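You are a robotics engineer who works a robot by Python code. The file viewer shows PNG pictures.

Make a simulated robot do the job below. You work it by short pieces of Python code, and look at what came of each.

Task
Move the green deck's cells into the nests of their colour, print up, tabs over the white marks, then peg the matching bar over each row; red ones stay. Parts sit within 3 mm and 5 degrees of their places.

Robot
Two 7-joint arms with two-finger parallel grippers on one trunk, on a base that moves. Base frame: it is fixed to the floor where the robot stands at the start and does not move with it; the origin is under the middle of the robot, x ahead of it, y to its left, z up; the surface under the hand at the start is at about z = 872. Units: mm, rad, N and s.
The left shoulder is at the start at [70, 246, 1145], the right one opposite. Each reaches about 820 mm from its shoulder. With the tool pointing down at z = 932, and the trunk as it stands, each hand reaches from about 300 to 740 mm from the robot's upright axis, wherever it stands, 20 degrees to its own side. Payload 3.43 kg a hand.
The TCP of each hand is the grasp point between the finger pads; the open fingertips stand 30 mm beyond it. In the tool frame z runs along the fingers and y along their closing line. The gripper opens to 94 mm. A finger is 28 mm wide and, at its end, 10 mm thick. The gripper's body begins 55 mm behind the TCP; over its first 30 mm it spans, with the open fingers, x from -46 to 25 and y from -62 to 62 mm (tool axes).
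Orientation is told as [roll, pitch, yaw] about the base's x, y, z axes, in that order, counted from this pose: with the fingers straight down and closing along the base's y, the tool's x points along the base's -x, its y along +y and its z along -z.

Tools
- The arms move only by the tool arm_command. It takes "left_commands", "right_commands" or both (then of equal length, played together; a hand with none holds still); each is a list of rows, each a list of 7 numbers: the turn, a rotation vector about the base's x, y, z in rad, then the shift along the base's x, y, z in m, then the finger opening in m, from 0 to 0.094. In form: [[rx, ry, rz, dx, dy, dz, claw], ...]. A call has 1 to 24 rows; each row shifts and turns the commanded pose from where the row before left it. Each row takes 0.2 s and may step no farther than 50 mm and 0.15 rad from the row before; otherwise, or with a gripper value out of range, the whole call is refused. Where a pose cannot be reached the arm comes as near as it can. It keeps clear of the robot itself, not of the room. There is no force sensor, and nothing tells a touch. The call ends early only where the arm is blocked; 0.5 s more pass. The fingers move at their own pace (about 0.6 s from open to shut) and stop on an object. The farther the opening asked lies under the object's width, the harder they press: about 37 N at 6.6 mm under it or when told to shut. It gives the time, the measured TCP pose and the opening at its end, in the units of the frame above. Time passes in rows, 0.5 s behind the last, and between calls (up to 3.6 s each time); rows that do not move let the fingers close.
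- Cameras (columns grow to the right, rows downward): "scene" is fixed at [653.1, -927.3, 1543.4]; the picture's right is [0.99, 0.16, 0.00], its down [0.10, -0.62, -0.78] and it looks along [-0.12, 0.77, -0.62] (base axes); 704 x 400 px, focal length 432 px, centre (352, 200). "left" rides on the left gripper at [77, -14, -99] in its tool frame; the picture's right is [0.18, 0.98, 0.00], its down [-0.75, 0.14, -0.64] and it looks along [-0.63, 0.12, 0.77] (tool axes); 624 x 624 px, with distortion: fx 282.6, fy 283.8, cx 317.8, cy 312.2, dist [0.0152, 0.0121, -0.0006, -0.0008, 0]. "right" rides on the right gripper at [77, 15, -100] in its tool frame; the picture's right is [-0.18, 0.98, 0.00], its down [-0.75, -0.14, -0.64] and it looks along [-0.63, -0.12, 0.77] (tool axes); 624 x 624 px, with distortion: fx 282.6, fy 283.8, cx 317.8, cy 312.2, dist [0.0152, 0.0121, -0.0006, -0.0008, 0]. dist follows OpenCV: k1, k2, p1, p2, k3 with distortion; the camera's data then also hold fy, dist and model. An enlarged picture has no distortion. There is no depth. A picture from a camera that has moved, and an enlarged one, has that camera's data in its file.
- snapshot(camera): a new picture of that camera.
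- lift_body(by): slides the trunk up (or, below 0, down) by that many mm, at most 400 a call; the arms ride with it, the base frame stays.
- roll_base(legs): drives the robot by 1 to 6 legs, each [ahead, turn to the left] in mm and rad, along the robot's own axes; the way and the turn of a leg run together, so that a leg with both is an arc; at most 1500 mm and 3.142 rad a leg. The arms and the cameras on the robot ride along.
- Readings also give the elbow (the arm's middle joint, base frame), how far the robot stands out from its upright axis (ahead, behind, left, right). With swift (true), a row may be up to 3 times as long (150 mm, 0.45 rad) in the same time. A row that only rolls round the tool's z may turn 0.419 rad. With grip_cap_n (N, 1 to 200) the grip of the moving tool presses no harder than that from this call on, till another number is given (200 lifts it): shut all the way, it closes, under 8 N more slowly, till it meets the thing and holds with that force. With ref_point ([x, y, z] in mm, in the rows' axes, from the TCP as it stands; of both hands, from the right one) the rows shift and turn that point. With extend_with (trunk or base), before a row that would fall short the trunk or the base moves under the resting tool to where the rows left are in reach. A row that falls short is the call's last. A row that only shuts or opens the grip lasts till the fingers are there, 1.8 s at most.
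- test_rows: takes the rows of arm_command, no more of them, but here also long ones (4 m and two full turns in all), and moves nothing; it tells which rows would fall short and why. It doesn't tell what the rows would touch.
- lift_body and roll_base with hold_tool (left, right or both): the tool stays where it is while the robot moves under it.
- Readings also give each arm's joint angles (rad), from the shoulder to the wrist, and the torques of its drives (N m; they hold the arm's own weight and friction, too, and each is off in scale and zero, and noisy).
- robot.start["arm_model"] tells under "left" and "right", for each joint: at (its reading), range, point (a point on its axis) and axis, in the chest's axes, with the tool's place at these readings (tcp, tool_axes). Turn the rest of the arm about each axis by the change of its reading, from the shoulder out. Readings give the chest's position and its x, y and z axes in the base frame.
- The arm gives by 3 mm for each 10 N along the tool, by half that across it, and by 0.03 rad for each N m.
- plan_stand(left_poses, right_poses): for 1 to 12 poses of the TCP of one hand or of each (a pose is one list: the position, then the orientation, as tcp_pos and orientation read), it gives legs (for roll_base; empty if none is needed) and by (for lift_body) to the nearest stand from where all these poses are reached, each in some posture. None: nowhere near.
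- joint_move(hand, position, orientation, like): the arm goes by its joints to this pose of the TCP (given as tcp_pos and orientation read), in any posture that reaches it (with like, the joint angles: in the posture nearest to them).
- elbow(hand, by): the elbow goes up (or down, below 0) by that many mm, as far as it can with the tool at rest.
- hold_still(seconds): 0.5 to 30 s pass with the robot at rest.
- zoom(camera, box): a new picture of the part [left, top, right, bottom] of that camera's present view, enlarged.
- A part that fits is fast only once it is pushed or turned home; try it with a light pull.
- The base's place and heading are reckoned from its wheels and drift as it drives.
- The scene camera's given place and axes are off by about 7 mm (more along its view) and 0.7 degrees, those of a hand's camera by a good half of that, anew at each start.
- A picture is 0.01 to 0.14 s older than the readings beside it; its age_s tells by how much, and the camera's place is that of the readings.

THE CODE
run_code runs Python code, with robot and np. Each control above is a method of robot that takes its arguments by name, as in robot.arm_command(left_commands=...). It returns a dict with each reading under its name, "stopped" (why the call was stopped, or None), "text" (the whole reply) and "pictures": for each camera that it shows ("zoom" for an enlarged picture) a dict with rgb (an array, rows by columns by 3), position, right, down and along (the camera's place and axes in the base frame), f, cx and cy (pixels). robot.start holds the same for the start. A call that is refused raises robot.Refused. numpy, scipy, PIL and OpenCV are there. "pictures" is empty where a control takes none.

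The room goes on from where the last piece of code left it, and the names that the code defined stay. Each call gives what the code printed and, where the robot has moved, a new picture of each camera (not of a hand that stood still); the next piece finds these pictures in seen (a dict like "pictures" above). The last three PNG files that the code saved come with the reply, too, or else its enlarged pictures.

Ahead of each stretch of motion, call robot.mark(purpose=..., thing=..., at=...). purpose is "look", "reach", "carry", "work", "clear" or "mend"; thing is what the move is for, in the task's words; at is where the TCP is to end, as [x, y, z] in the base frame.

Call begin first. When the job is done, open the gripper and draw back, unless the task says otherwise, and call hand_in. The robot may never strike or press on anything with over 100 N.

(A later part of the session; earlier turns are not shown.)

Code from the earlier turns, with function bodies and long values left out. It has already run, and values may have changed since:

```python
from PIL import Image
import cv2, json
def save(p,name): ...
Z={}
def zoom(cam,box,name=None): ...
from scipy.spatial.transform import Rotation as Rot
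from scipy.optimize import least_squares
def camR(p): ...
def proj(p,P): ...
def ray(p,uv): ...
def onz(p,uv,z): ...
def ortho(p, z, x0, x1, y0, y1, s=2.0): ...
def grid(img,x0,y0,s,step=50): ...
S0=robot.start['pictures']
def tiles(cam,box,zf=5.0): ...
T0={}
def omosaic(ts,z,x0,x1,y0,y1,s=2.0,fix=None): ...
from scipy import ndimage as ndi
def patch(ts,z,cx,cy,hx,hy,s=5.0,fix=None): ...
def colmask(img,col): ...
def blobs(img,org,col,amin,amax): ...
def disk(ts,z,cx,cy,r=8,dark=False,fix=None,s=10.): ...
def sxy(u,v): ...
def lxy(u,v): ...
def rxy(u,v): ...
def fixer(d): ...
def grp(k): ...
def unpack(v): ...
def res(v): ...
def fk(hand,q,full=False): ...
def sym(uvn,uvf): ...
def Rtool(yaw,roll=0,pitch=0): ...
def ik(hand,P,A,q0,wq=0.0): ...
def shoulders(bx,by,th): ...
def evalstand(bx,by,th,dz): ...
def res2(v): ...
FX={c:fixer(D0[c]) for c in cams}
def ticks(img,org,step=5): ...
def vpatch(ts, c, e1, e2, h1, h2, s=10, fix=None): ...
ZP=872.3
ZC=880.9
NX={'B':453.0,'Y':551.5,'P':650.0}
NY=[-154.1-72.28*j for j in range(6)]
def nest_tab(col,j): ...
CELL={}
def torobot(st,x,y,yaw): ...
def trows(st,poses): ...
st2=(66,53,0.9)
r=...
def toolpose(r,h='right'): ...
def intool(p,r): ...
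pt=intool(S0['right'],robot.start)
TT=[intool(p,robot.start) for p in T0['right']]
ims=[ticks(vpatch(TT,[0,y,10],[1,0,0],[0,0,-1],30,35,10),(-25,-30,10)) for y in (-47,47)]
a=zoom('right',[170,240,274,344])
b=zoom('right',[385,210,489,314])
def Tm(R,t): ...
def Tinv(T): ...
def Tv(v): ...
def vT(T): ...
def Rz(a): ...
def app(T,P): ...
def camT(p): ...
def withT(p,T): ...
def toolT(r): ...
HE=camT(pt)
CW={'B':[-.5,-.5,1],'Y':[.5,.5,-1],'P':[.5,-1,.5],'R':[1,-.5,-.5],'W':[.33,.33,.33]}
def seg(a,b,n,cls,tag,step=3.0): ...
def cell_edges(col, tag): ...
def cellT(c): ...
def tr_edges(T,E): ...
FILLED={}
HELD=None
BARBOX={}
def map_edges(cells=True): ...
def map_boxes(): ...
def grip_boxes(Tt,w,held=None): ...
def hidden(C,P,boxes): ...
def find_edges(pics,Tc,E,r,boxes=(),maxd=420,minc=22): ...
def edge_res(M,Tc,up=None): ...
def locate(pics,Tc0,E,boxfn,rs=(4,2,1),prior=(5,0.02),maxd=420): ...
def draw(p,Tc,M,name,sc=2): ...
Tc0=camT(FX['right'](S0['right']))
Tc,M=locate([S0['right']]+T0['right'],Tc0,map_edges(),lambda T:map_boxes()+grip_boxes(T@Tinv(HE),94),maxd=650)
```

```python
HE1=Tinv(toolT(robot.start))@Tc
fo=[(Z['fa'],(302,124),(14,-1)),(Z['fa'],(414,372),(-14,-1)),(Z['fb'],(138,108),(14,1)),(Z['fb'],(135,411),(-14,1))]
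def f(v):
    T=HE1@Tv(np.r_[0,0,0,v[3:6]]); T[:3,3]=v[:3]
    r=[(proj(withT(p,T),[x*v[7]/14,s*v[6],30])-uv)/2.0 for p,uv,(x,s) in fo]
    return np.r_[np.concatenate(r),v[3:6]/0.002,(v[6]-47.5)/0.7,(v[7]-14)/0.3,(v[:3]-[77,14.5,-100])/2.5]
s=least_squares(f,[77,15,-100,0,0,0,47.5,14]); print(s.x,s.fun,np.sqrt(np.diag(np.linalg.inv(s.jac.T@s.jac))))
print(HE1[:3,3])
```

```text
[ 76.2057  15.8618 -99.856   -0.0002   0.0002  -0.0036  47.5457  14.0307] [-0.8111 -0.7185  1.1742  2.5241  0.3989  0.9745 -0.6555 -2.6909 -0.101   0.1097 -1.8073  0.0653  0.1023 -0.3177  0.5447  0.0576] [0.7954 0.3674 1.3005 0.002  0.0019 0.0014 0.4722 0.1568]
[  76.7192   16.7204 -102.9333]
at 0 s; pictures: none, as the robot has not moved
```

```python
HE=HE1@Tv(np.r_[0,0,0,s.x[3:6]]); HE[:3,3]=s.x[:3]
LOG=[dict(r={k:v for k,v in robot.start.items() if k not in('pictures','arm_model')},Tc=Tc,cam=camT(S0['right']),M=M,stand=0)]
robot.mark(purpose='reach',thing='yellow cell on the green deck',at=[423,11,1137])
r=robot.roll_base(legs=[[0,0.45]])
print(r['text']); LAST=r
```

```text
clock: 2.2
left_tcp_pos: [352.4, 417.5, 1159.8]
left_orientation: [-0.001, 0.001, 0.455]
left_gripper_width: 94.0
left_joint angles: [2.7, 0.525, 0.604, 1.609, -0.136, -1.738, 1.075]
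left_joint torques: [13.09, -1.64, 5.48, -6.23, 0.0, 0.04, 0.0]
left_elbow: [18.5, 429.1, 1367.4]
right_tcp_pos: [423.3, 13.4, 1138.5]
right_orientation: [0.0, -0.002, 0.454]
right_gripper_width: 93.9
right_joint angles: [2.857, 0.7, 0.728, 2.066, -0.211, -1.674, 1.377]
right_joint torques: [6.14, -2.37, 7.6, -5.01, 0.05, 0.04, -0.14]
right_elbow: [322.3, -308.9, 1363.1]
trunk travel left (down, up): [-725.0, 115.0]
robot x, y, heading: [4.2, 0.2, 0.454]
stands out: [558.0, 272.0, 456.0, 494.0]
chest position: [-0.8, -0.0, 1146.0]
chest axes: [[0.8986, 0.4388, -0.0001], [-0.4388, 0.8986, -0.0004], [-0.0001, 0.0004, 1.0]]
at 2 s; pictures: scene, right, left
```

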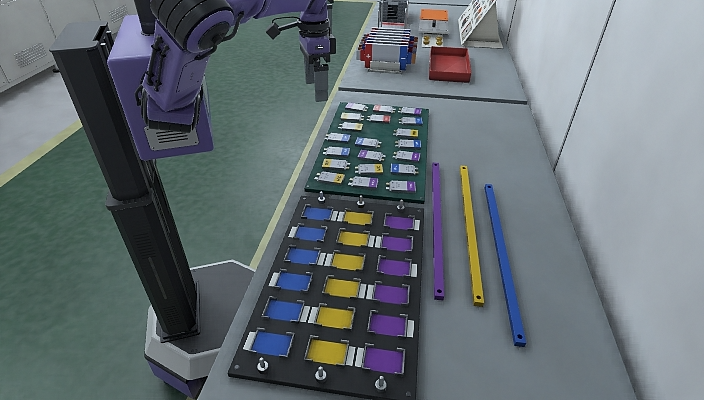

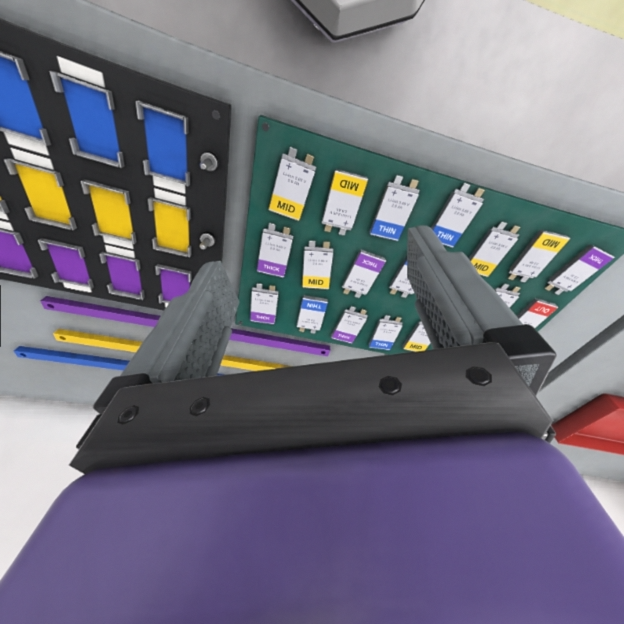

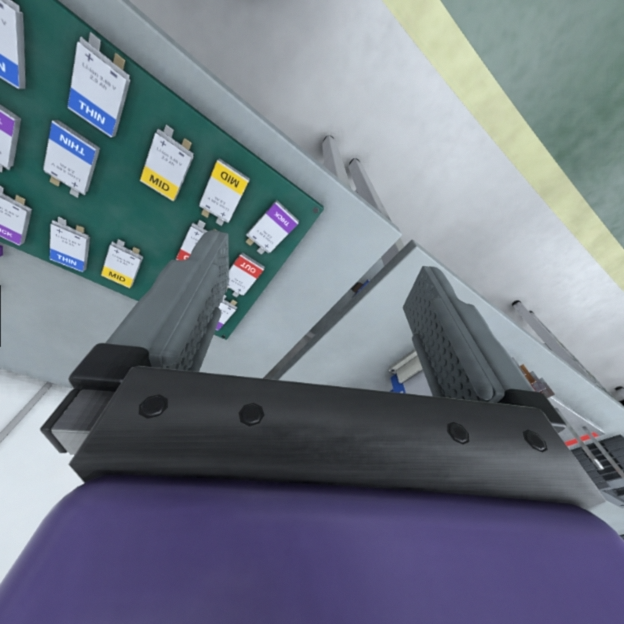

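```python
W=np.eye(4)   # map -> reading frame
STAND=1
def slim(r): return {k:v for k,v in r.items() if k not in('pictures','arm_model')}
def observe(r,pics,rs=(4,2,1),maxd=420,heldbox=None,Tt0=None,log=True,name=None):
    Tr=toolT(r); Tc0=(Tinv(W)@Tr if Tt0 is None else Tt0)@HE; w=r['right_gripper_width']; mb=map_boxes()
    Tc,M=locate(pics,Tc0,map_edges(),lambda T:mb+grip_boxes(T@Tinv(HE),w,heldbox),rs=rs,maxd=maxd)
    Tt=Tc@Tinv(HE)
    if log: LOG.append(dict(r=slim(r),Tc=Tc,cam=camT(pics[0]),M=M,stand=STAND))
    if name: draw(pics[0],Tc,M,name)
    return Tt,Tc,M
def ypr(T):
    e=Rot.from_matrix(T[:3,:3]@np.diag([-1,1,-1.])).as_euler('xyz'); return np.r_[T[:3,3],e]
pics=[seen['right']]+tiles('right',[0,40,624,380],2.5)
Tt,Tc,M=observe(LAST,pics,rs=(7,4,2,1),maxd=650,name='p1.png')
print(len(M['e']),np.median(abs(M['e'])),ypr(Tt),ypr(toolT(LAST)))
print(vT(toolT(LAST)@Tinv(Tt)))
print(vT(Tinv(toolT(LAST))@camT(seen['right'])),vT(Tinv(toolT(robot.start))@camT(S0['right'])))
def fit_cell(pics,Tc,i,boxes,rs=(2.5,1),T0=None,maxd=650):
    c=CELL[i]; T=cellT(c) if T0 is None else T0; E0=cell_edges(c['col'],('c',i))
    for r in rs:
        Tcc=Tinv(T)@Tc
        M=find_edges(pics,Tcc,E0,r,[(Tinv(T)@b[0],b[1],b[2]) for b in boxes],maxd)
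        if M is None or len(M['t'])<14: return None
        f=lambda v: np.r_[(edge_res(M,Tinv(Tv([v[0],v[1],0,0,0,v[2]]))@Tcc)-v[3])/M['s'],v[:2]/3,v[2]/0.05,(v[3]+0.1)/0.1]
        s=least_squares(f,[0,0,0,0],loss='cauchy',f_scale=2); T=T@Tv([s.x[0],s.x[1],0,0,0,s.x[2]])
    return T,len(M['t']),np.sqrt(np.diag(np.linalg.inv(s.jac.T@s.jac)))[:3],np.median(abs(s.fun[:-4]*M['s']))
bx=map_boxes()+grip_boxes(Tt,94)
for i in CELL:
    o=fit_cell(pics,Tc,i,bx)
    if o: print(i,vT(Tinv(cellT(CELL[i]))@o[0])[[0,1,5]].round(3),o[1],o[2].round(3),round(o[3],2))
```

```text
939 0.17404062177859372 [ 421.9594   13.2706 1140.6516    0.0019   -0.0029    0.4523] [ 423.3     13.4   1138.5      0.      -0.002    0.454]
[ 1.3984 -2.954  -2.133  -0.0021 -0.      0.0016]
[ 77.2214  14.4143 -99.9546  -0.5049  -0.6072   1.6762] [  76.7588   13.7309 -100.2537   -0.5055   -0.6079    1.6782]
1 [ 0.244 -0.009 -0.001] 52 [0.036 0.109 0.003] 0.1
2 [ 0.049 -0.045  0.001] 52 [0.032 0.093 0.003] 0.08
3 [ 0.272  0.231 -0.001] 40 [0.036 0.101 0.004] 0.01
6 [-0.059 -0.113  0.001] 52 [0.032 0.095 0.003] 0.07
7 [-0.111 -0.018  0.001] 52 [0.031 0.097 0.003] 0.06
8 [ 0.077 -0.102 -0.004] 52 [0.043 0.106 0.004] 0.13
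9 [ 0.182 -0.167 -0.004] 52 [0.046 0.111 0.004] 0.17
10 [-0.029 -0.011 -0.   ] 52 [0.039 0.104 0.004] 0.11
12 [-0.019 -0.136 -0.003] 52 [0.051 0.112 0.005] 0.11
13 [ 0.119  0.205 -0.002] 52 [0.049 0.113 0.004] 0.13
14 [-0.072 -0.416 -0.003] 52 [0.051 0.114 0.005] 0.09
20 [ 0.209 -0.102 -0.007] 27 [0.107 0.156 0.005] 0.01
at 2 s; pictures: p1.png
```

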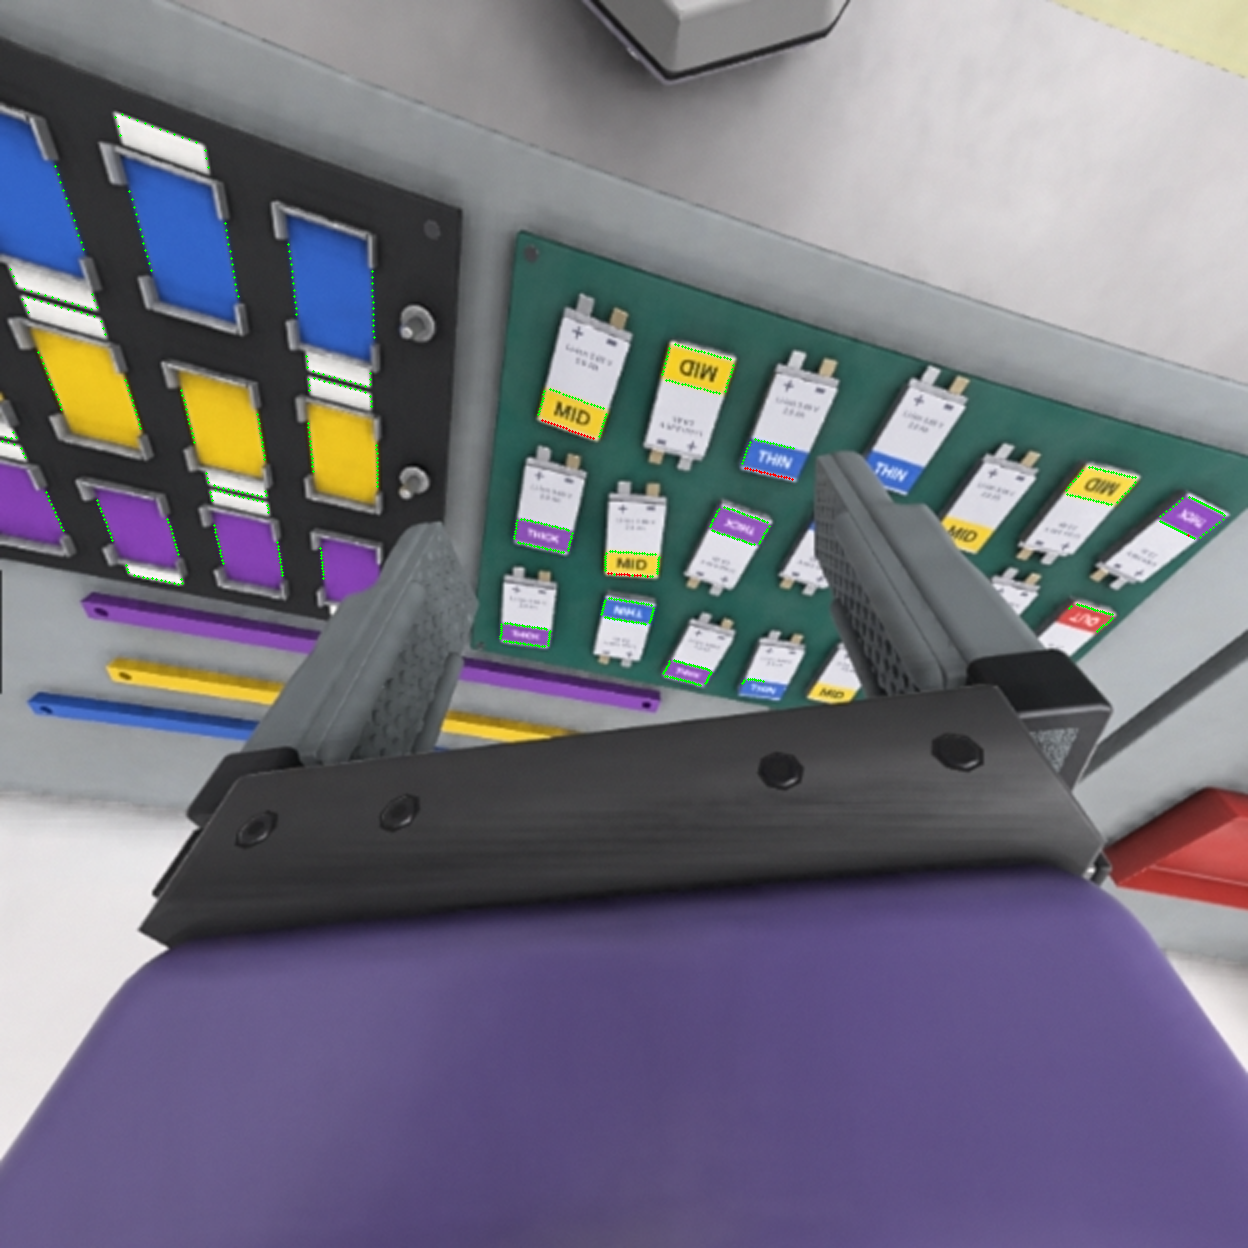

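```python
W=Tv([1.0,-1.0,-2.3,0,0,0.0016])
def poseT(x,y,z,yaw): return Tm(Rtool(yaw),[x,y,z])
CUR=Tt.copy(); CURYAW=ypr(Tt)[5]; OPEN=94.
def dense(way,cv=22,ch=45):
    way=[np.array(w,float) for w in way]; pts=[way[0]]
    for k in range(1,len(way)-1):
        a,b,c=way[k-1],way[k],way[k+1]
        def cut(o,first):
            d=o-b; L=np.linalg.norm(d); vert=abs(d[2])>0.9*L
            lim=cv if vert else (ch if (abs((a-b)[2])>0.9*np.linalg.norm(a-b) or abs((c-b)[2])>0.9*np.linalg.norm(c-b)) else 150)
            return b+d/L*min(lim,L*(0.95 if first else 0.5))
        p,q=cut(a,k==1),cut(c,k==len(way)-2)
        pts+=list(np.linspace(pts[-1],p,max(2,int(np.linalg.norm(p-pts[-1]))))[1:])
        t=np.linspace(0,1,60)[1:,None]; pts+=list((1-t)**2*p+2*t*(1-t)*b+t*t*q)
    pts+=list(np.linspace(pts[-1],way[-1],max(2,int(np.linalg.norm(way[-1]-pts[-1]))))[1:])
    return np.array(pts)
def timeparam(L,acc=0.4,dec=0.33):
    # fractions of a full step per row, easing in and out
    for n in range(1,200):
        v=np.minimum(1,np.minimum(acc*(np.arange(n)+0.8),dec*(np.arange(n)[::-1]+0.6)))
        if v.sum()>=L: return np.cumsum(v)*L/v.sum()
def plan(way,yaw1,open1=None,vmax=47.,wmax=0.146,ywin=(8,8),owin=(0.15,0.7),R1=None,acc=0.4,dec=0.33):
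    P=dense([CUR[:3,3]]+list(way)); s=np.r_[0,np.cumsum(np.linalg.norm(np.diff(P,axis=0),axis=1))]
    a,b=min(ywin[0],s[-1]*.2),s[-1]-min(ywin[1],s[-1]*.2)
    u=np.clip((s-a)/(b-a),0,1); dy=yaw1-CURYAW
    if abs(dy)<1.0: u=u*u*(3-2*u)
    m=np.r_[0,np.cumsum(np.maximum(np.diff(s)/vmax,abs(np.diff(u)*dy)/wmax))]
    tt=np.r_[0,timeparam(m[-1],acc,dec)]
    Pk=np.stack([np.interp(tt,m,P[:,k]) for k in range(3)],1); uk=np.interp(tt,m,u)
    R0=CUR[:3,:3]; R1=Rtool(yaw1) if R1 is None else R1
    e=Rot.from_matrix(R1@(Rz(dy)@R0).T).as_rotvec(); e=Rz(-dy)@e
    Rk=[Rz(dy*x)@Rot.from_rotvec(e*x).as_matrix()@R0 for x in uk]
    o1=OPEN if open1 is None else open1; rows=[]; Rw=W[:3,:3]
    for k in range(1,len(tt)):
        o=OPEN+(o1-OPEN)*(1.0 if k/(len(tt)-1)>=owin[0] else 0.0)
        rows.append([*(Rw@Rot.from_matrix(Rk[k]@Rk[k-1].T).as_rotvec()),*(Rw@(Pk[k]-Pk[k-1])/1000),o/1000])
    return [[float(x) for x in r] for r in rows],Tm(R1,Pk[-1]),yaw1,o1,Pk
def run(pl,extra=(),**kw):
    global CUR,CURYAW,OPEN,LAST
    rows,T1,yaw1,o1,_=pl; rows=rows+[list(e) for e in extra]
    t=robot.test_rows(right_commands=rows[:24])
    if 'every row is in reach' not in t['text']: raise RuntimeError(t['text'])
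    for k in range(0,len(rows),24):
        r=robot.arm_command(right_commands=rows[k:k+24],**kw); LAST=r
        if r['stopped']: print('STOPPED',r['text']); raise RuntimeError(r['stopped'])
    CUR,CURYAW,OPEN=T1.copy(),yaw1,rows[-1][6]*1000
    return r
def mark(p,thing,at): robot.mark(purpose=p,thing=thing,at=[float(round(v,1)) for v in app(W,at)])
NAME={'B':'blue','Y':'yellow','P':'purple'}
def sync(Tt):
    global CUR,CURYAW
    CUR=Tt.copy(); y=ypr(Tt)[5]; CURYAW=y+2*np.pi*np.round((CURYAW-y)/(2*np.pi))
c=CELL[1]
pl=plan([[*c['xy'],990],[*c['xy'],930]],c['yaw'],50)
print(np.array(pl[0]).round(3))
mark('reach','yellow cell',[*c['xy'],904])
r=run(pl); print(r['text'])
pics=[r['pictures']['right'],zoom('right',[160,90,480,410])]
Tt,Tc,M=observe(r,pics,name='p1.png')
print(len(M['e']),np.median(abs(M['e'])),'\nvis',ypr(Tt),'\ncmd',ypr(CUR),'\nread',ypr(toolT(r)),np.sqrt(np.diag(M['cov'])))
```

```text
[[-0.     0.    -0.001  0.003 -0.002 -0.013  0.094]
 [-0.     0.    -0.043  0.007 -0.004 -0.029  0.05 ]
 [-0.001  0.    -0.123  0.009 -0.006 -0.038  0.05 ]
 [-0.001  0.001 -0.13   0.008 -0.005 -0.032  0.05 ]
 [-0.001  0.001 -0.13   0.008 -0.005 -0.034  0.05 ]
 [-0.     0.    -0.089  0.002 -0.001 -0.035  0.05 ]
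 [-0.     0.    -0.018  0.     0.    -0.022  0.05 ]
 [-0.     0.    -0.     0.     0.    -0.008  0.05 ]]
clock: 4.3
left_tcp_pos: [352.5, 417.1, 1160.0]
left_orientation: [-0.001, 0.001, 0.455]
left_gripper_width: 94.0
left_joint angles: [2.702, 0.525, 0.604, 1.609, -0.134, -1.742, 1.075]
left_joint torques: [12.62, -2.61, 5.98, -6.16, -0.08, -0.07, 0.06]
left_elbow: [14.8, 427.8, 1368.9]
right_tcp_pos: [461.3, -11.3, 927.2]
right_orientation: [0.0, 0.002, -0.076]
right_gripper_width: 50.5
right_joint angles: [2.454, 0.731, 0.508, 2.18, -0.892, -1.117, 1.813]
right_joint torques: [7.9, -2.8, 8.63, -2.46, 0.0, 0.03, -0.09]
right_elbow: [395.5, -282.6, 1301.4]
right joints allow a turn about the tool's z of: [2.618, -5.061]
trunk travel left (down, up): [-725.0, 115.0]
robot x, y, heading: [4.2, 0.2, 0.454]
stands out: [558.0, 272.0, 456.0, 506.0]
chest position: [-0.3, 0.8, 1143.7]
chest axes: [[0.8986, 0.4387, -0.0001], [-0.4387, 0.8986, 0.0], [0.0001, 0.0, 1.0]]
Traceback (most recent call last):
  File "code21", line 59, in <module>
    pics=[r['pictures']['right'],zoom('right',[160,90,480,410])]
          ~~~~~~~~~~~~~^^^^^^^^^
KeyError: 'right'
at 4 s; pictures: scene, right
```

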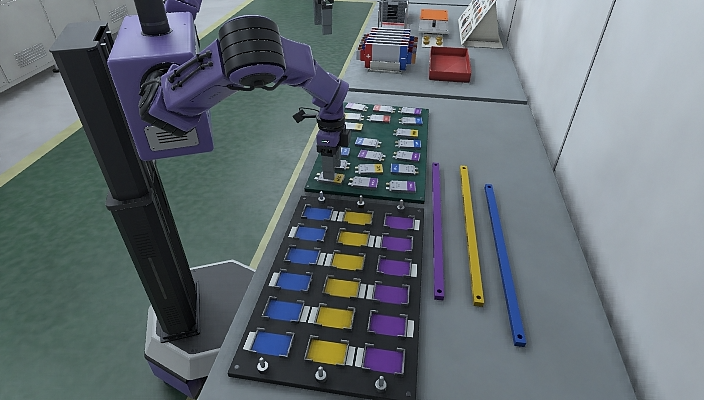

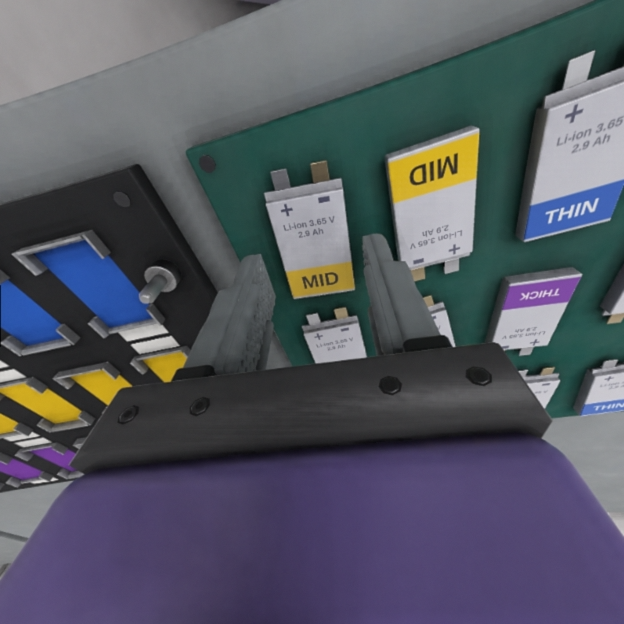

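```python
def snap(cam='right'):
    o=robot.snapshot(camera=cam); return o['pictures'][cam]
def shots():
    return [snap(),zoom('right',[170,100,470,400])]
pics=shots()
Tt,Tc,M=observe(LAST,pics,name='p1.png')
print(len(M['e']),np.median(abs(M['e'])),'\nvis',ypr(Tt),'\ncmd',ypr(CUR),'\nread',ypr(toolT(LAST)),np.sqrt(np.diag(M['cov'])))
print(vT(toolT(LAST)@Tinv(Tt)), ypr(toolT(LAST))-ypr(Tt))
bx=map_boxes()+grip_boxes(Tt,50)
for i in (1,2,3,10):
    o=fit_cell(pics,Tc,i,bx)
    if o: print(i,vT(Tinv(cellT(CELL[i]))@o[0])[[0,1,5]].round(3),o[1],o[2].round(3),round(o[3],2))
q=[withT(p,Tc) for p in pics]
Image.fromarray(ticks(*patch(q,ZC,*CELL[1]['xy'],55,50,8))).save('p2.png')
```

```text
276 0.1516248280088768 
vis [460.2685  -9.4441 929.1067   0.0036  -0.001   -0.078 ] 
cmd [459.7439  -9.6768 930.       0.       0.      -0.0808] 
read [461.3   -11.3   927.2    -0.      0.002  -0.076] [0.0738 0.1534 0.0464 0.0008 0.0003 0.0002]
[-2.0326 -5.9114 -0.4149 -0.0034  0.0033  0.002 ] [ 1.0315 -1.8559 -1.9067 -0.0036  0.003   0.002 ]
1 [ 0.193 -0.034 -0.001] 52 [0.028 0.07  0.003] 0.07
2 [ 0.025 -0.107  0.   ] 52 [0.024 0.07  0.002] 0.05
3 [ 0.178  0.036 -0.   ] 47 [0.033 0.089 0.003] 0.04
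10 [ 0.233  0.119 -0.   ] 52 [0.044 0.1   0.004] 0.1
at 4 s; pictures: p1.png, p2.png
```

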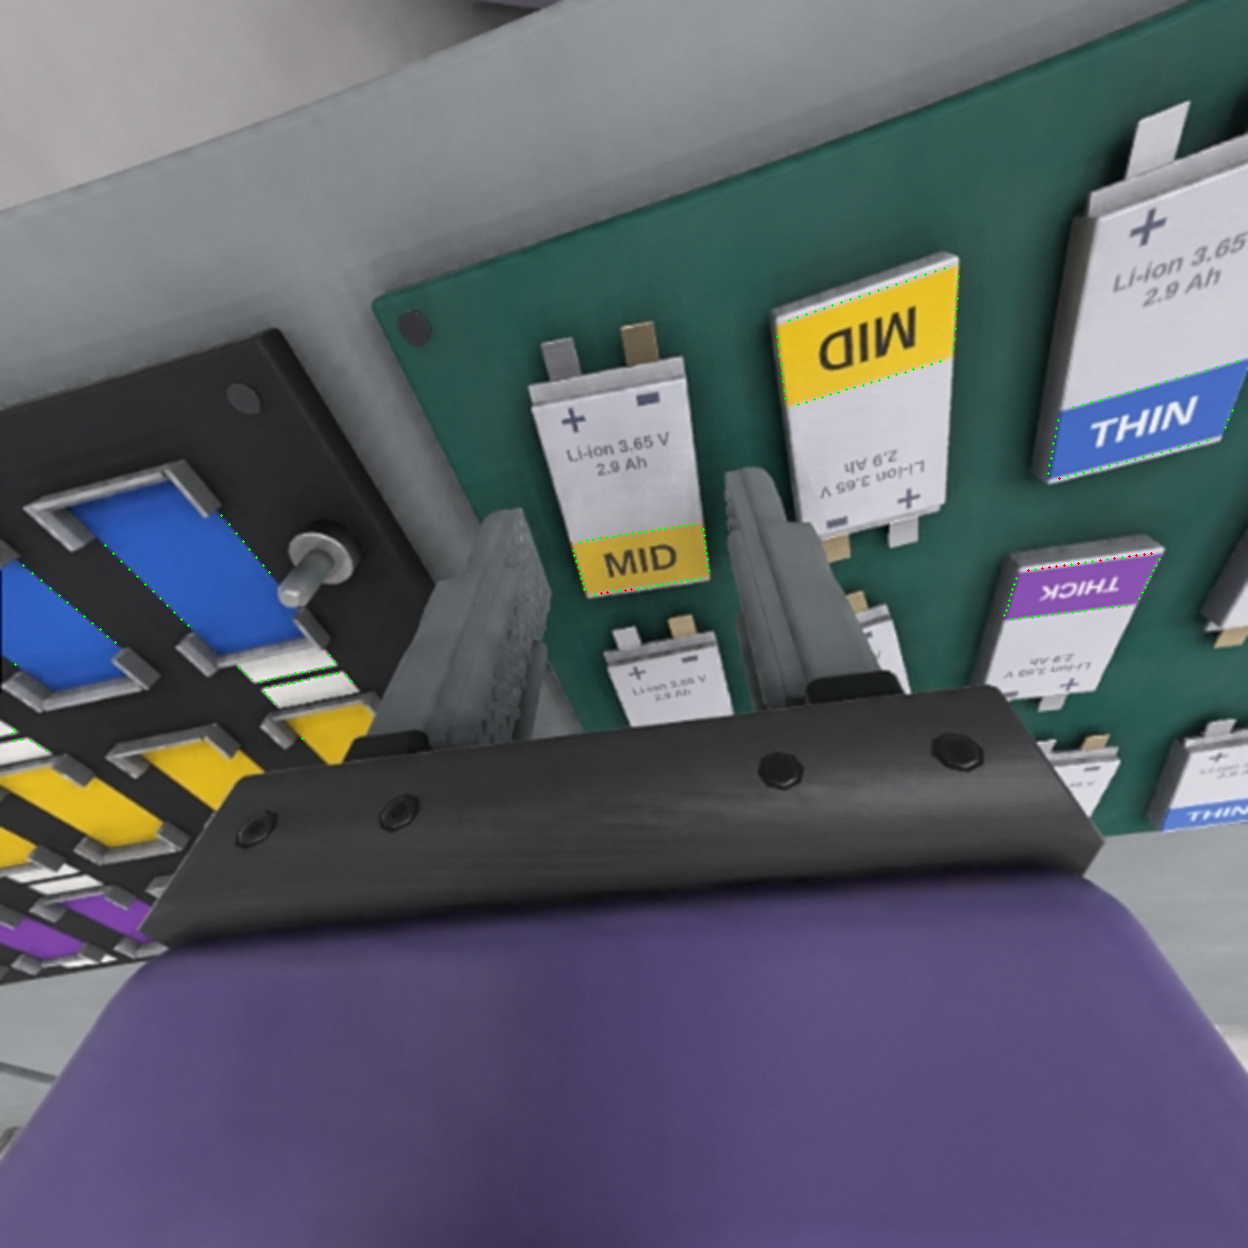

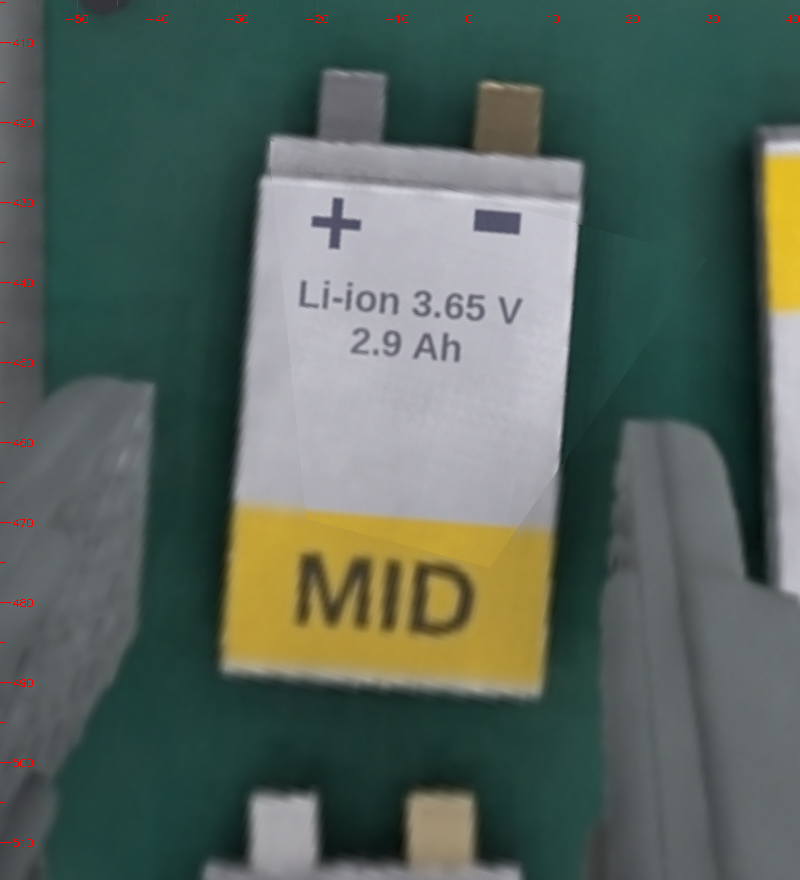

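```python
ZG=904.5
sync(Tt); c=CELL[1]
pl=plan([[*c['xy'],ZG+10],[*c['xy'],ZG]],c['yaw'],50,vmax=22)
r=run(pl,extra=[[0,0,0,0,0,0,0.050],[0,0,0,0,0,0,0.035]]); print(r['text'])
pics=shots(); HELD=1
Tt,Tc,M=observe(r,pics,name='p1.png',heldbox=([-46,-22,20],[46,22,34]))
print(len(M['e']),np.median(abs(M['e'])),'\nvis',ypr(Tt),'\ncmd',ypr(CUR),'\nread',ypr(toolT(LAST)),np.sqrt(np.diag(M['cov'])))
o=fit_cell(pics,Tc,1,[]); print(vT(Tinv(cellT(CELL[1]))@o[0])[[0,1,5]].round(3),o[1],o[2].round(3),round(o[3],2))
INH=Tinv(Tt)@o[0]; print(INH.round(4))
```

```text
clock: 6.1
left_tcp_pos: [352.5, 417.2, 1159.9]
left_orientation: [-0.001, 0.001, 0.455]
left_gripper_width: 94.0
left_joint angles: [2.702, 0.525, 0.604, 1.607, -0.133, -1.742, 1.075]
left_joint torques: [12.6, -1.72, 5.48, -6.3, 0.04, -0.04, 0.12]
left_elbow: [14.8, 427.8, 1368.9]
right_tcp_pos: [460.9, -8.6, 902.5]
right_orientation: [0.0, 0.0, -0.083]
right_gripper_width: 39.3
right_joint angles: [2.382, 0.719, 0.506, 2.171, -0.974, -1.063, 1.843]
right_joint torques: [8.79, -1.97, 7.94, -1.54, 0.0, 0.04, -0.13]
right_elbow: [409.5, -273.6, 1290.9]
right joints allow a turn about the tool's z of: [2.618, -5.061]
trunk travel left (down, up): [-725.0, 115.0]
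robot x, y, heading: [4.3, 0.2, 0.454]
stands out: [558.0, 272.0, 456.0, 503.0]
chest position: [-0.3, 0.9, 1143.5]
chest axes: [[0.8986, 0.4387, 0.0], [-0.4387, 0.8986, -0.0001], [0.0, 0.0001, 1.0]]
162 0.16638784109919205 
vis [460.1411  -9.1447 904.5347  -0.0002   0.0028  -0.0848] 
cmd [459.7439  -9.6768 904.5      0.       0.      -0.0808] 
read [460.9    -8.6   902.5     0.      0.     -0.083] [0.121  0.2227 0.0678 0.0013 0.0005 0.0004]
[-0.092 -0.469 -0.005] 44 [0.026 0.077 0.002] 0.01
[[ 1.      0.0012  0.0028  0.1933]
 [ 0.0012 -1.     -0.0002 -0.0903]
 [ 0.0028  0.0002 -1.     23.6354]
 [ 0.      0.      0.      1.    ]]
at 6 s; pictures: scene, right, p1.png
```

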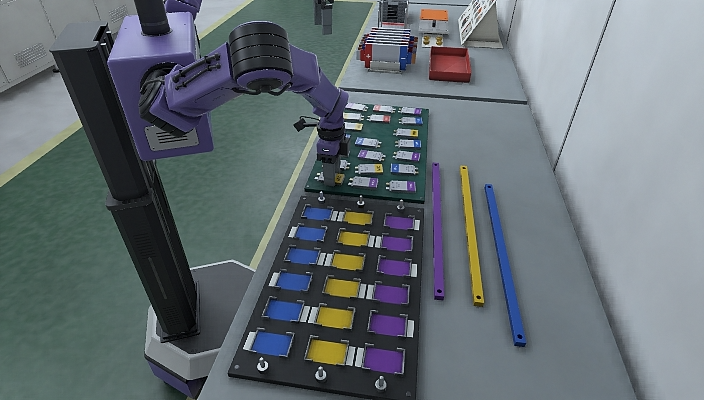

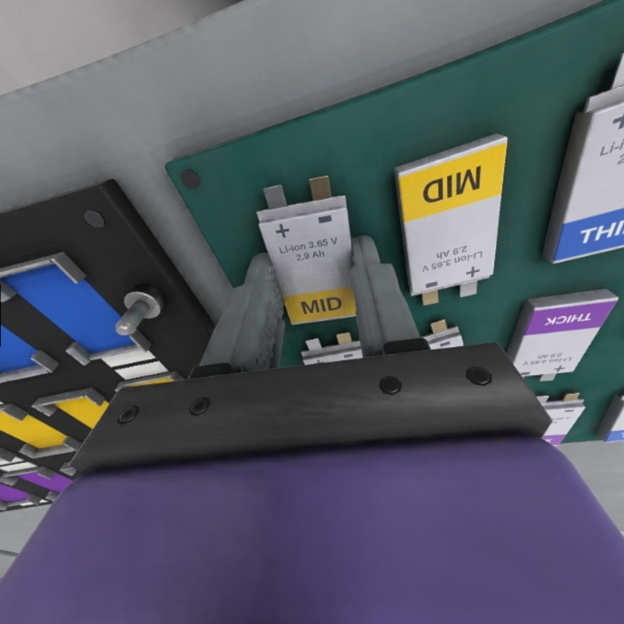

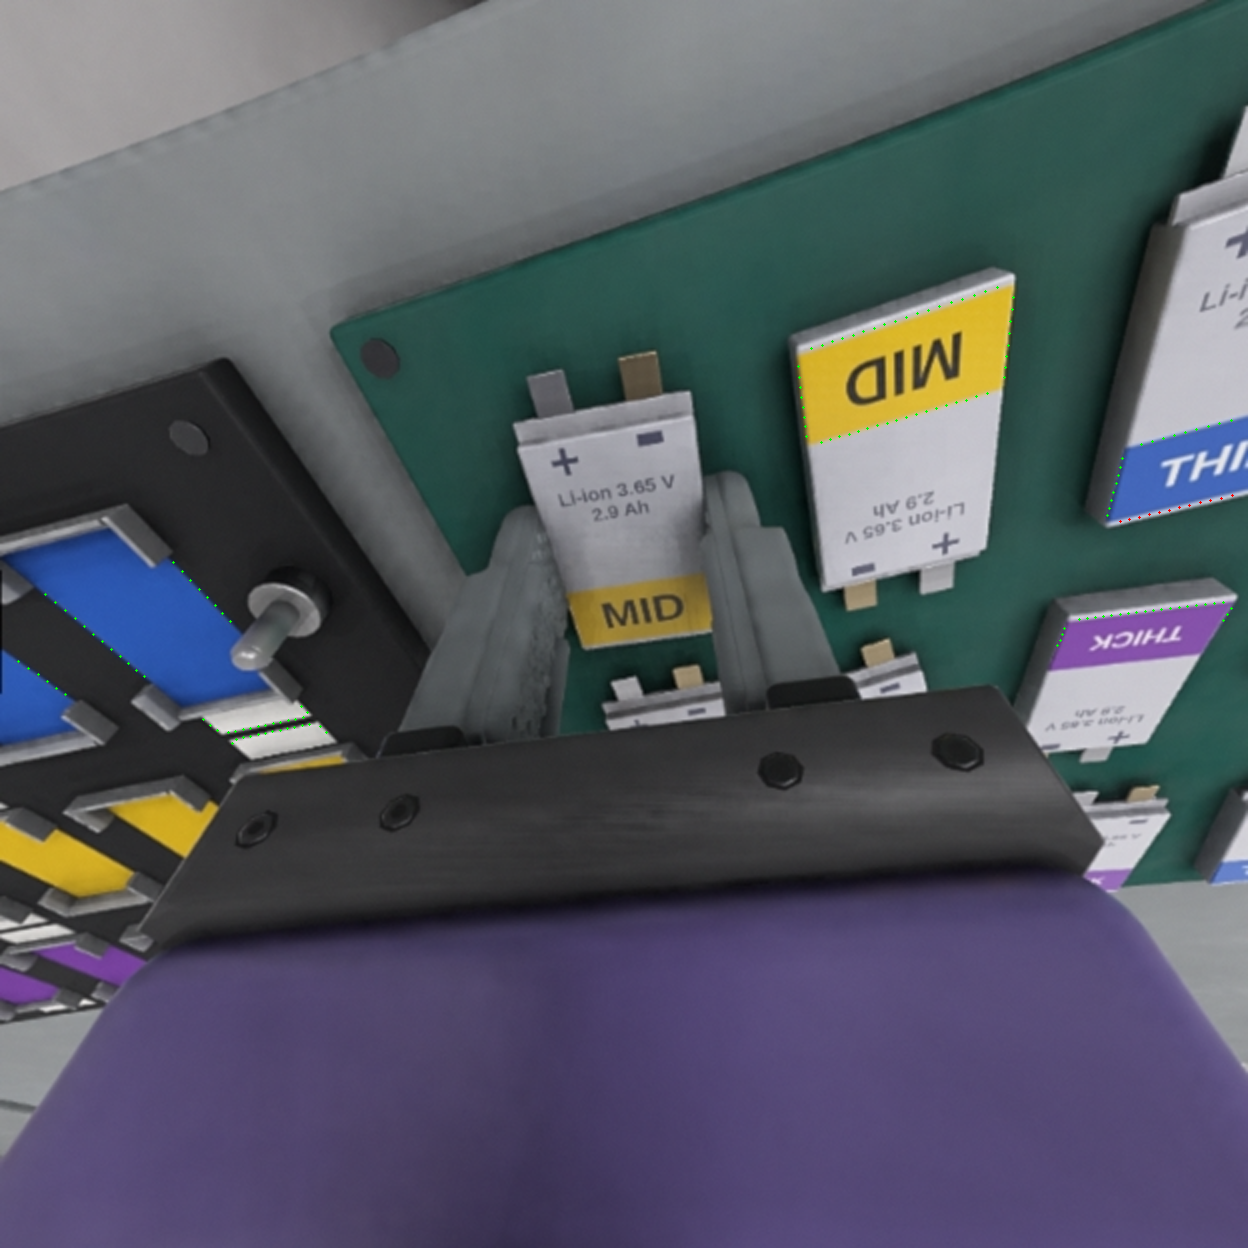

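```python
HB=([-46,-22,20],[46,22,34]); ZT=965.
def nestT(col,j): return Tm(Rz(0 if nest_tab(col,j)>0 else np.pi),[NX[col],NY[j],ZC])
def tool_for(Tobj,inh,z,yawnear):
    # upright tool pose that puts the held thing's middle and heading on Tobj
    T=Tobj@Tinv(inh); yaw=ypr(T)[5]; yaw+=2*np.pi*np.round((yawnear-yaw)/(2*np.pi))
    xy=Tobj[:2,3]-(Rtool(yaw)@inh[:3,3])[:2]
    return xy,yaw
sync(Tt)
xy,yaw=tool_for(nestT('Y',0),INH,ZG,0)
mark('carry','yellow cell',[*xy,ZG])
r=run(plan([[*CUR[:2,3],ZT],[*xy,ZT],[*xy,ZG+16]],yaw))
print(r['text'])
pics=shots()
Tt,Tc,M=observe(r,pics,name='p1.png',heldbox=HB)
print(len(M['e']),np.median(abs(M['e'])),'\nvis',ypr(Tt),'\ncmd',ypr(CUR),'\nread',ypr(toolT(LAST)),np.sqrt(np.diag(M['cov'])))
o=fit_cell(pics,Tc,1,[],T0=Tt@INH); print((Tinv(Tt)@o[0]).round(4),o[1:])
```

```text
clock: 8.3
left_tcp_pos: [351.8, 417.6, 1160.0]
left_orientation: [-0.001, 0.001, 0.455]
left_gripper_width: 94.0
left_joint angles: [2.702, 0.525, 0.604, 1.609, -0.134, -1.74, 1.075]
left_joint torques: [12.66, -2.75, 5.84, -6.11, 0.0, -0.02, 0.05]
left_elbow: [14.8, 427.8, 1368.9]
right_tcp_pos: [552.9, -156.4, 917.5]
right_orientation: [-0.003, 0.004, 0.009]
right_gripper_width: 39.3
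right_joint angles: [2.676, 1.201, 0.209, 2.016, -0.977, -1.401, 1.375]
right_joint torques: [7.18, -7.25, 10.81, -1.09, 0.11, -0.1, -0.07]
right_elbow: [356.2, -397.0, 1228.3]
right joints allow a turn about the tool's z of: [3.316, -4.538]
trunk travel left (down, up): [-725.0, 115.0]
robot x, y, heading: [4.3, 0.2, 0.454]
stands out: [558.0, 272.0, 455.0, 591.0]
chest position: [-0.2, 0.4, 1143.9]
chest axes: [[0.8986, 0.4387, 0.0], [-0.4387, 0.8986, 0.0004], [0.0001, -0.0004, 1.0]]
202 0.0925526496543854 
vis [ 551.1989 -155.2903  920.0748   -0.0007    0.0036    0.0038] 
cmd [ 551.6932 -154.0095  920.5       0.        0.        0.0012] 
read [ 552.9   -156.4    917.5     -0.003    0.004    0.009] [0.0892 0.1232 0.0494 0.0007 0.0004 0.0002]
[[ 1.      0.0011  0.0028  0.1182]
 [ 0.0011 -1.     -0.0002 -0.0592]
 [ 0.0028  0.0002 -1.     23.6351]
 [ 0.      0.      0.      1.    ]] (44, array([0.0261, 0.0766, 0.0024]), np.float64(0.00819739240970474))
at 8 s; pictures: scene, right, p1.png
```

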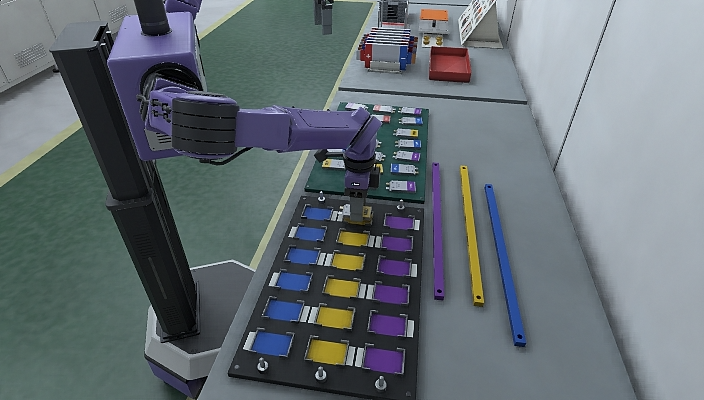

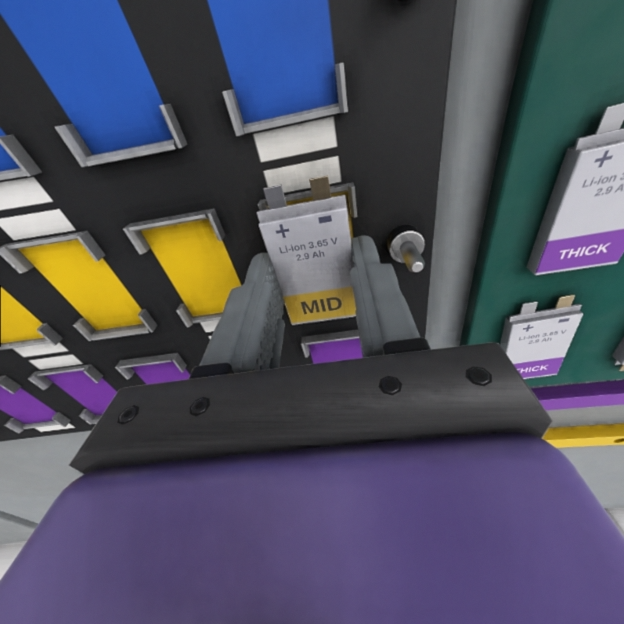

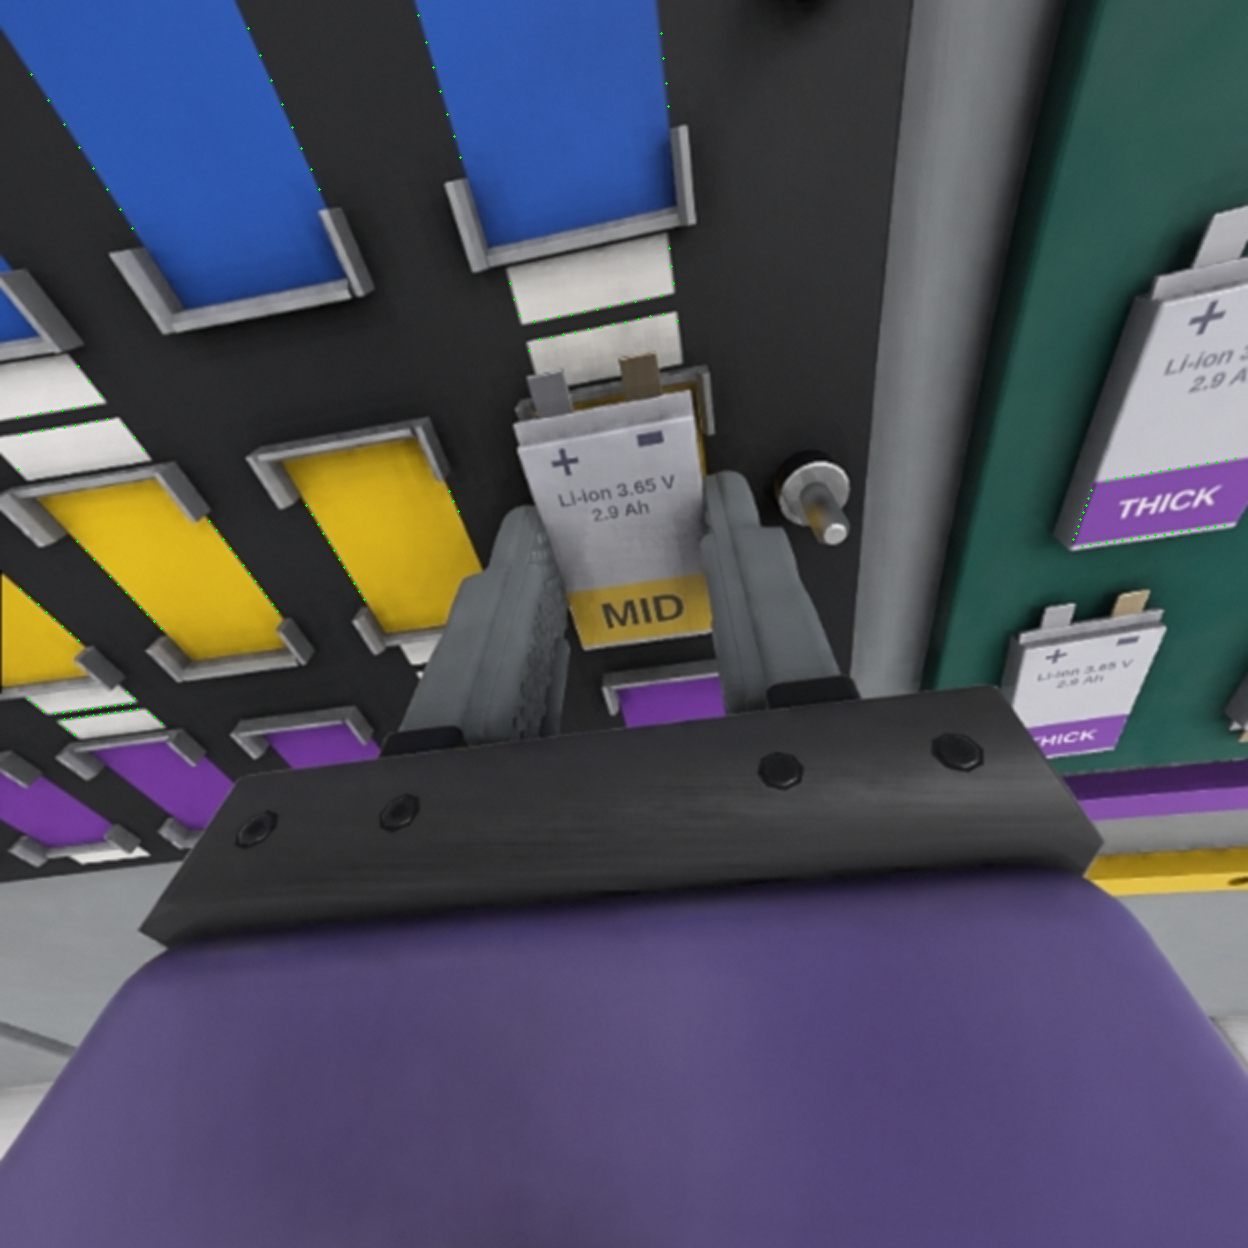

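```python
INH=Tinv(Tt)@o[0]; sync(Tt)
xy,yaw=tool_for(nestT('Y',0),INH,ZG,0)
r=run(plan([[*xy,ZG+10],[*xy,ZG-0.4]],yaw,vmax=12))
print(r['right_tcp_pos'],r['right_orientation'],r['right_joint torques'])
pics=shots()
Tt,Tc,M=observe(r,pics,heldbox=HB)
print(len(M['e']),np.median(abs(M['e'])),'\nvis',ypr(Tt),'\ncmd',ypr(CUR),'\nread',ypr(toolT(LAST)),np.sqrt(np.diag(M['cov'])))
o=fit_cell(pics,Tc,1,[],T0=Tt@INH); print((Tinv(Tt)@o[0]).round(4),o[1:]); print(vT(Tinv(nestT('Y',0))@o[0]))
_=zoom('scene',[330,190,390,240])
```

```text
[553.1, -153.3, 903.0] [-0.001, -0.004, 0.0] [7.27, -7.13, 10.44, -1.1, 0.08, -0.08, -0.05]
163 0.08383613966918801 
vis [ 552.2731 -153.6672  904.5342   -0.0007   -0.0027   -0.0051] 
cmd [ 551.6181 -154.0407  904.1       0.        0.        0.0011] 
read [ 553.1   -153.3    903.      -0.001   -0.004    0.   ] [0.0833 0.1166 0.0419 0.0008 0.0004 0.0002]
[[ 1.      0.0012  0.0028  0.1222]
 [ 0.0012 -1.     -0.0002 -0.0217]
 [ 0.0028  0.0002 -1.     23.6352]
 [ 0.      0.      0.      1.    ]] (44, array([0.0261, 0.075 , 0.0024]), np.float64(0.010325015113447578))
[-0.715  -0.3954 -0.0012  0.0005  0.0055 -0.0063]
at 9 s; pictures: scene, right, 117_zoom.png, 118_zoom.png
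```

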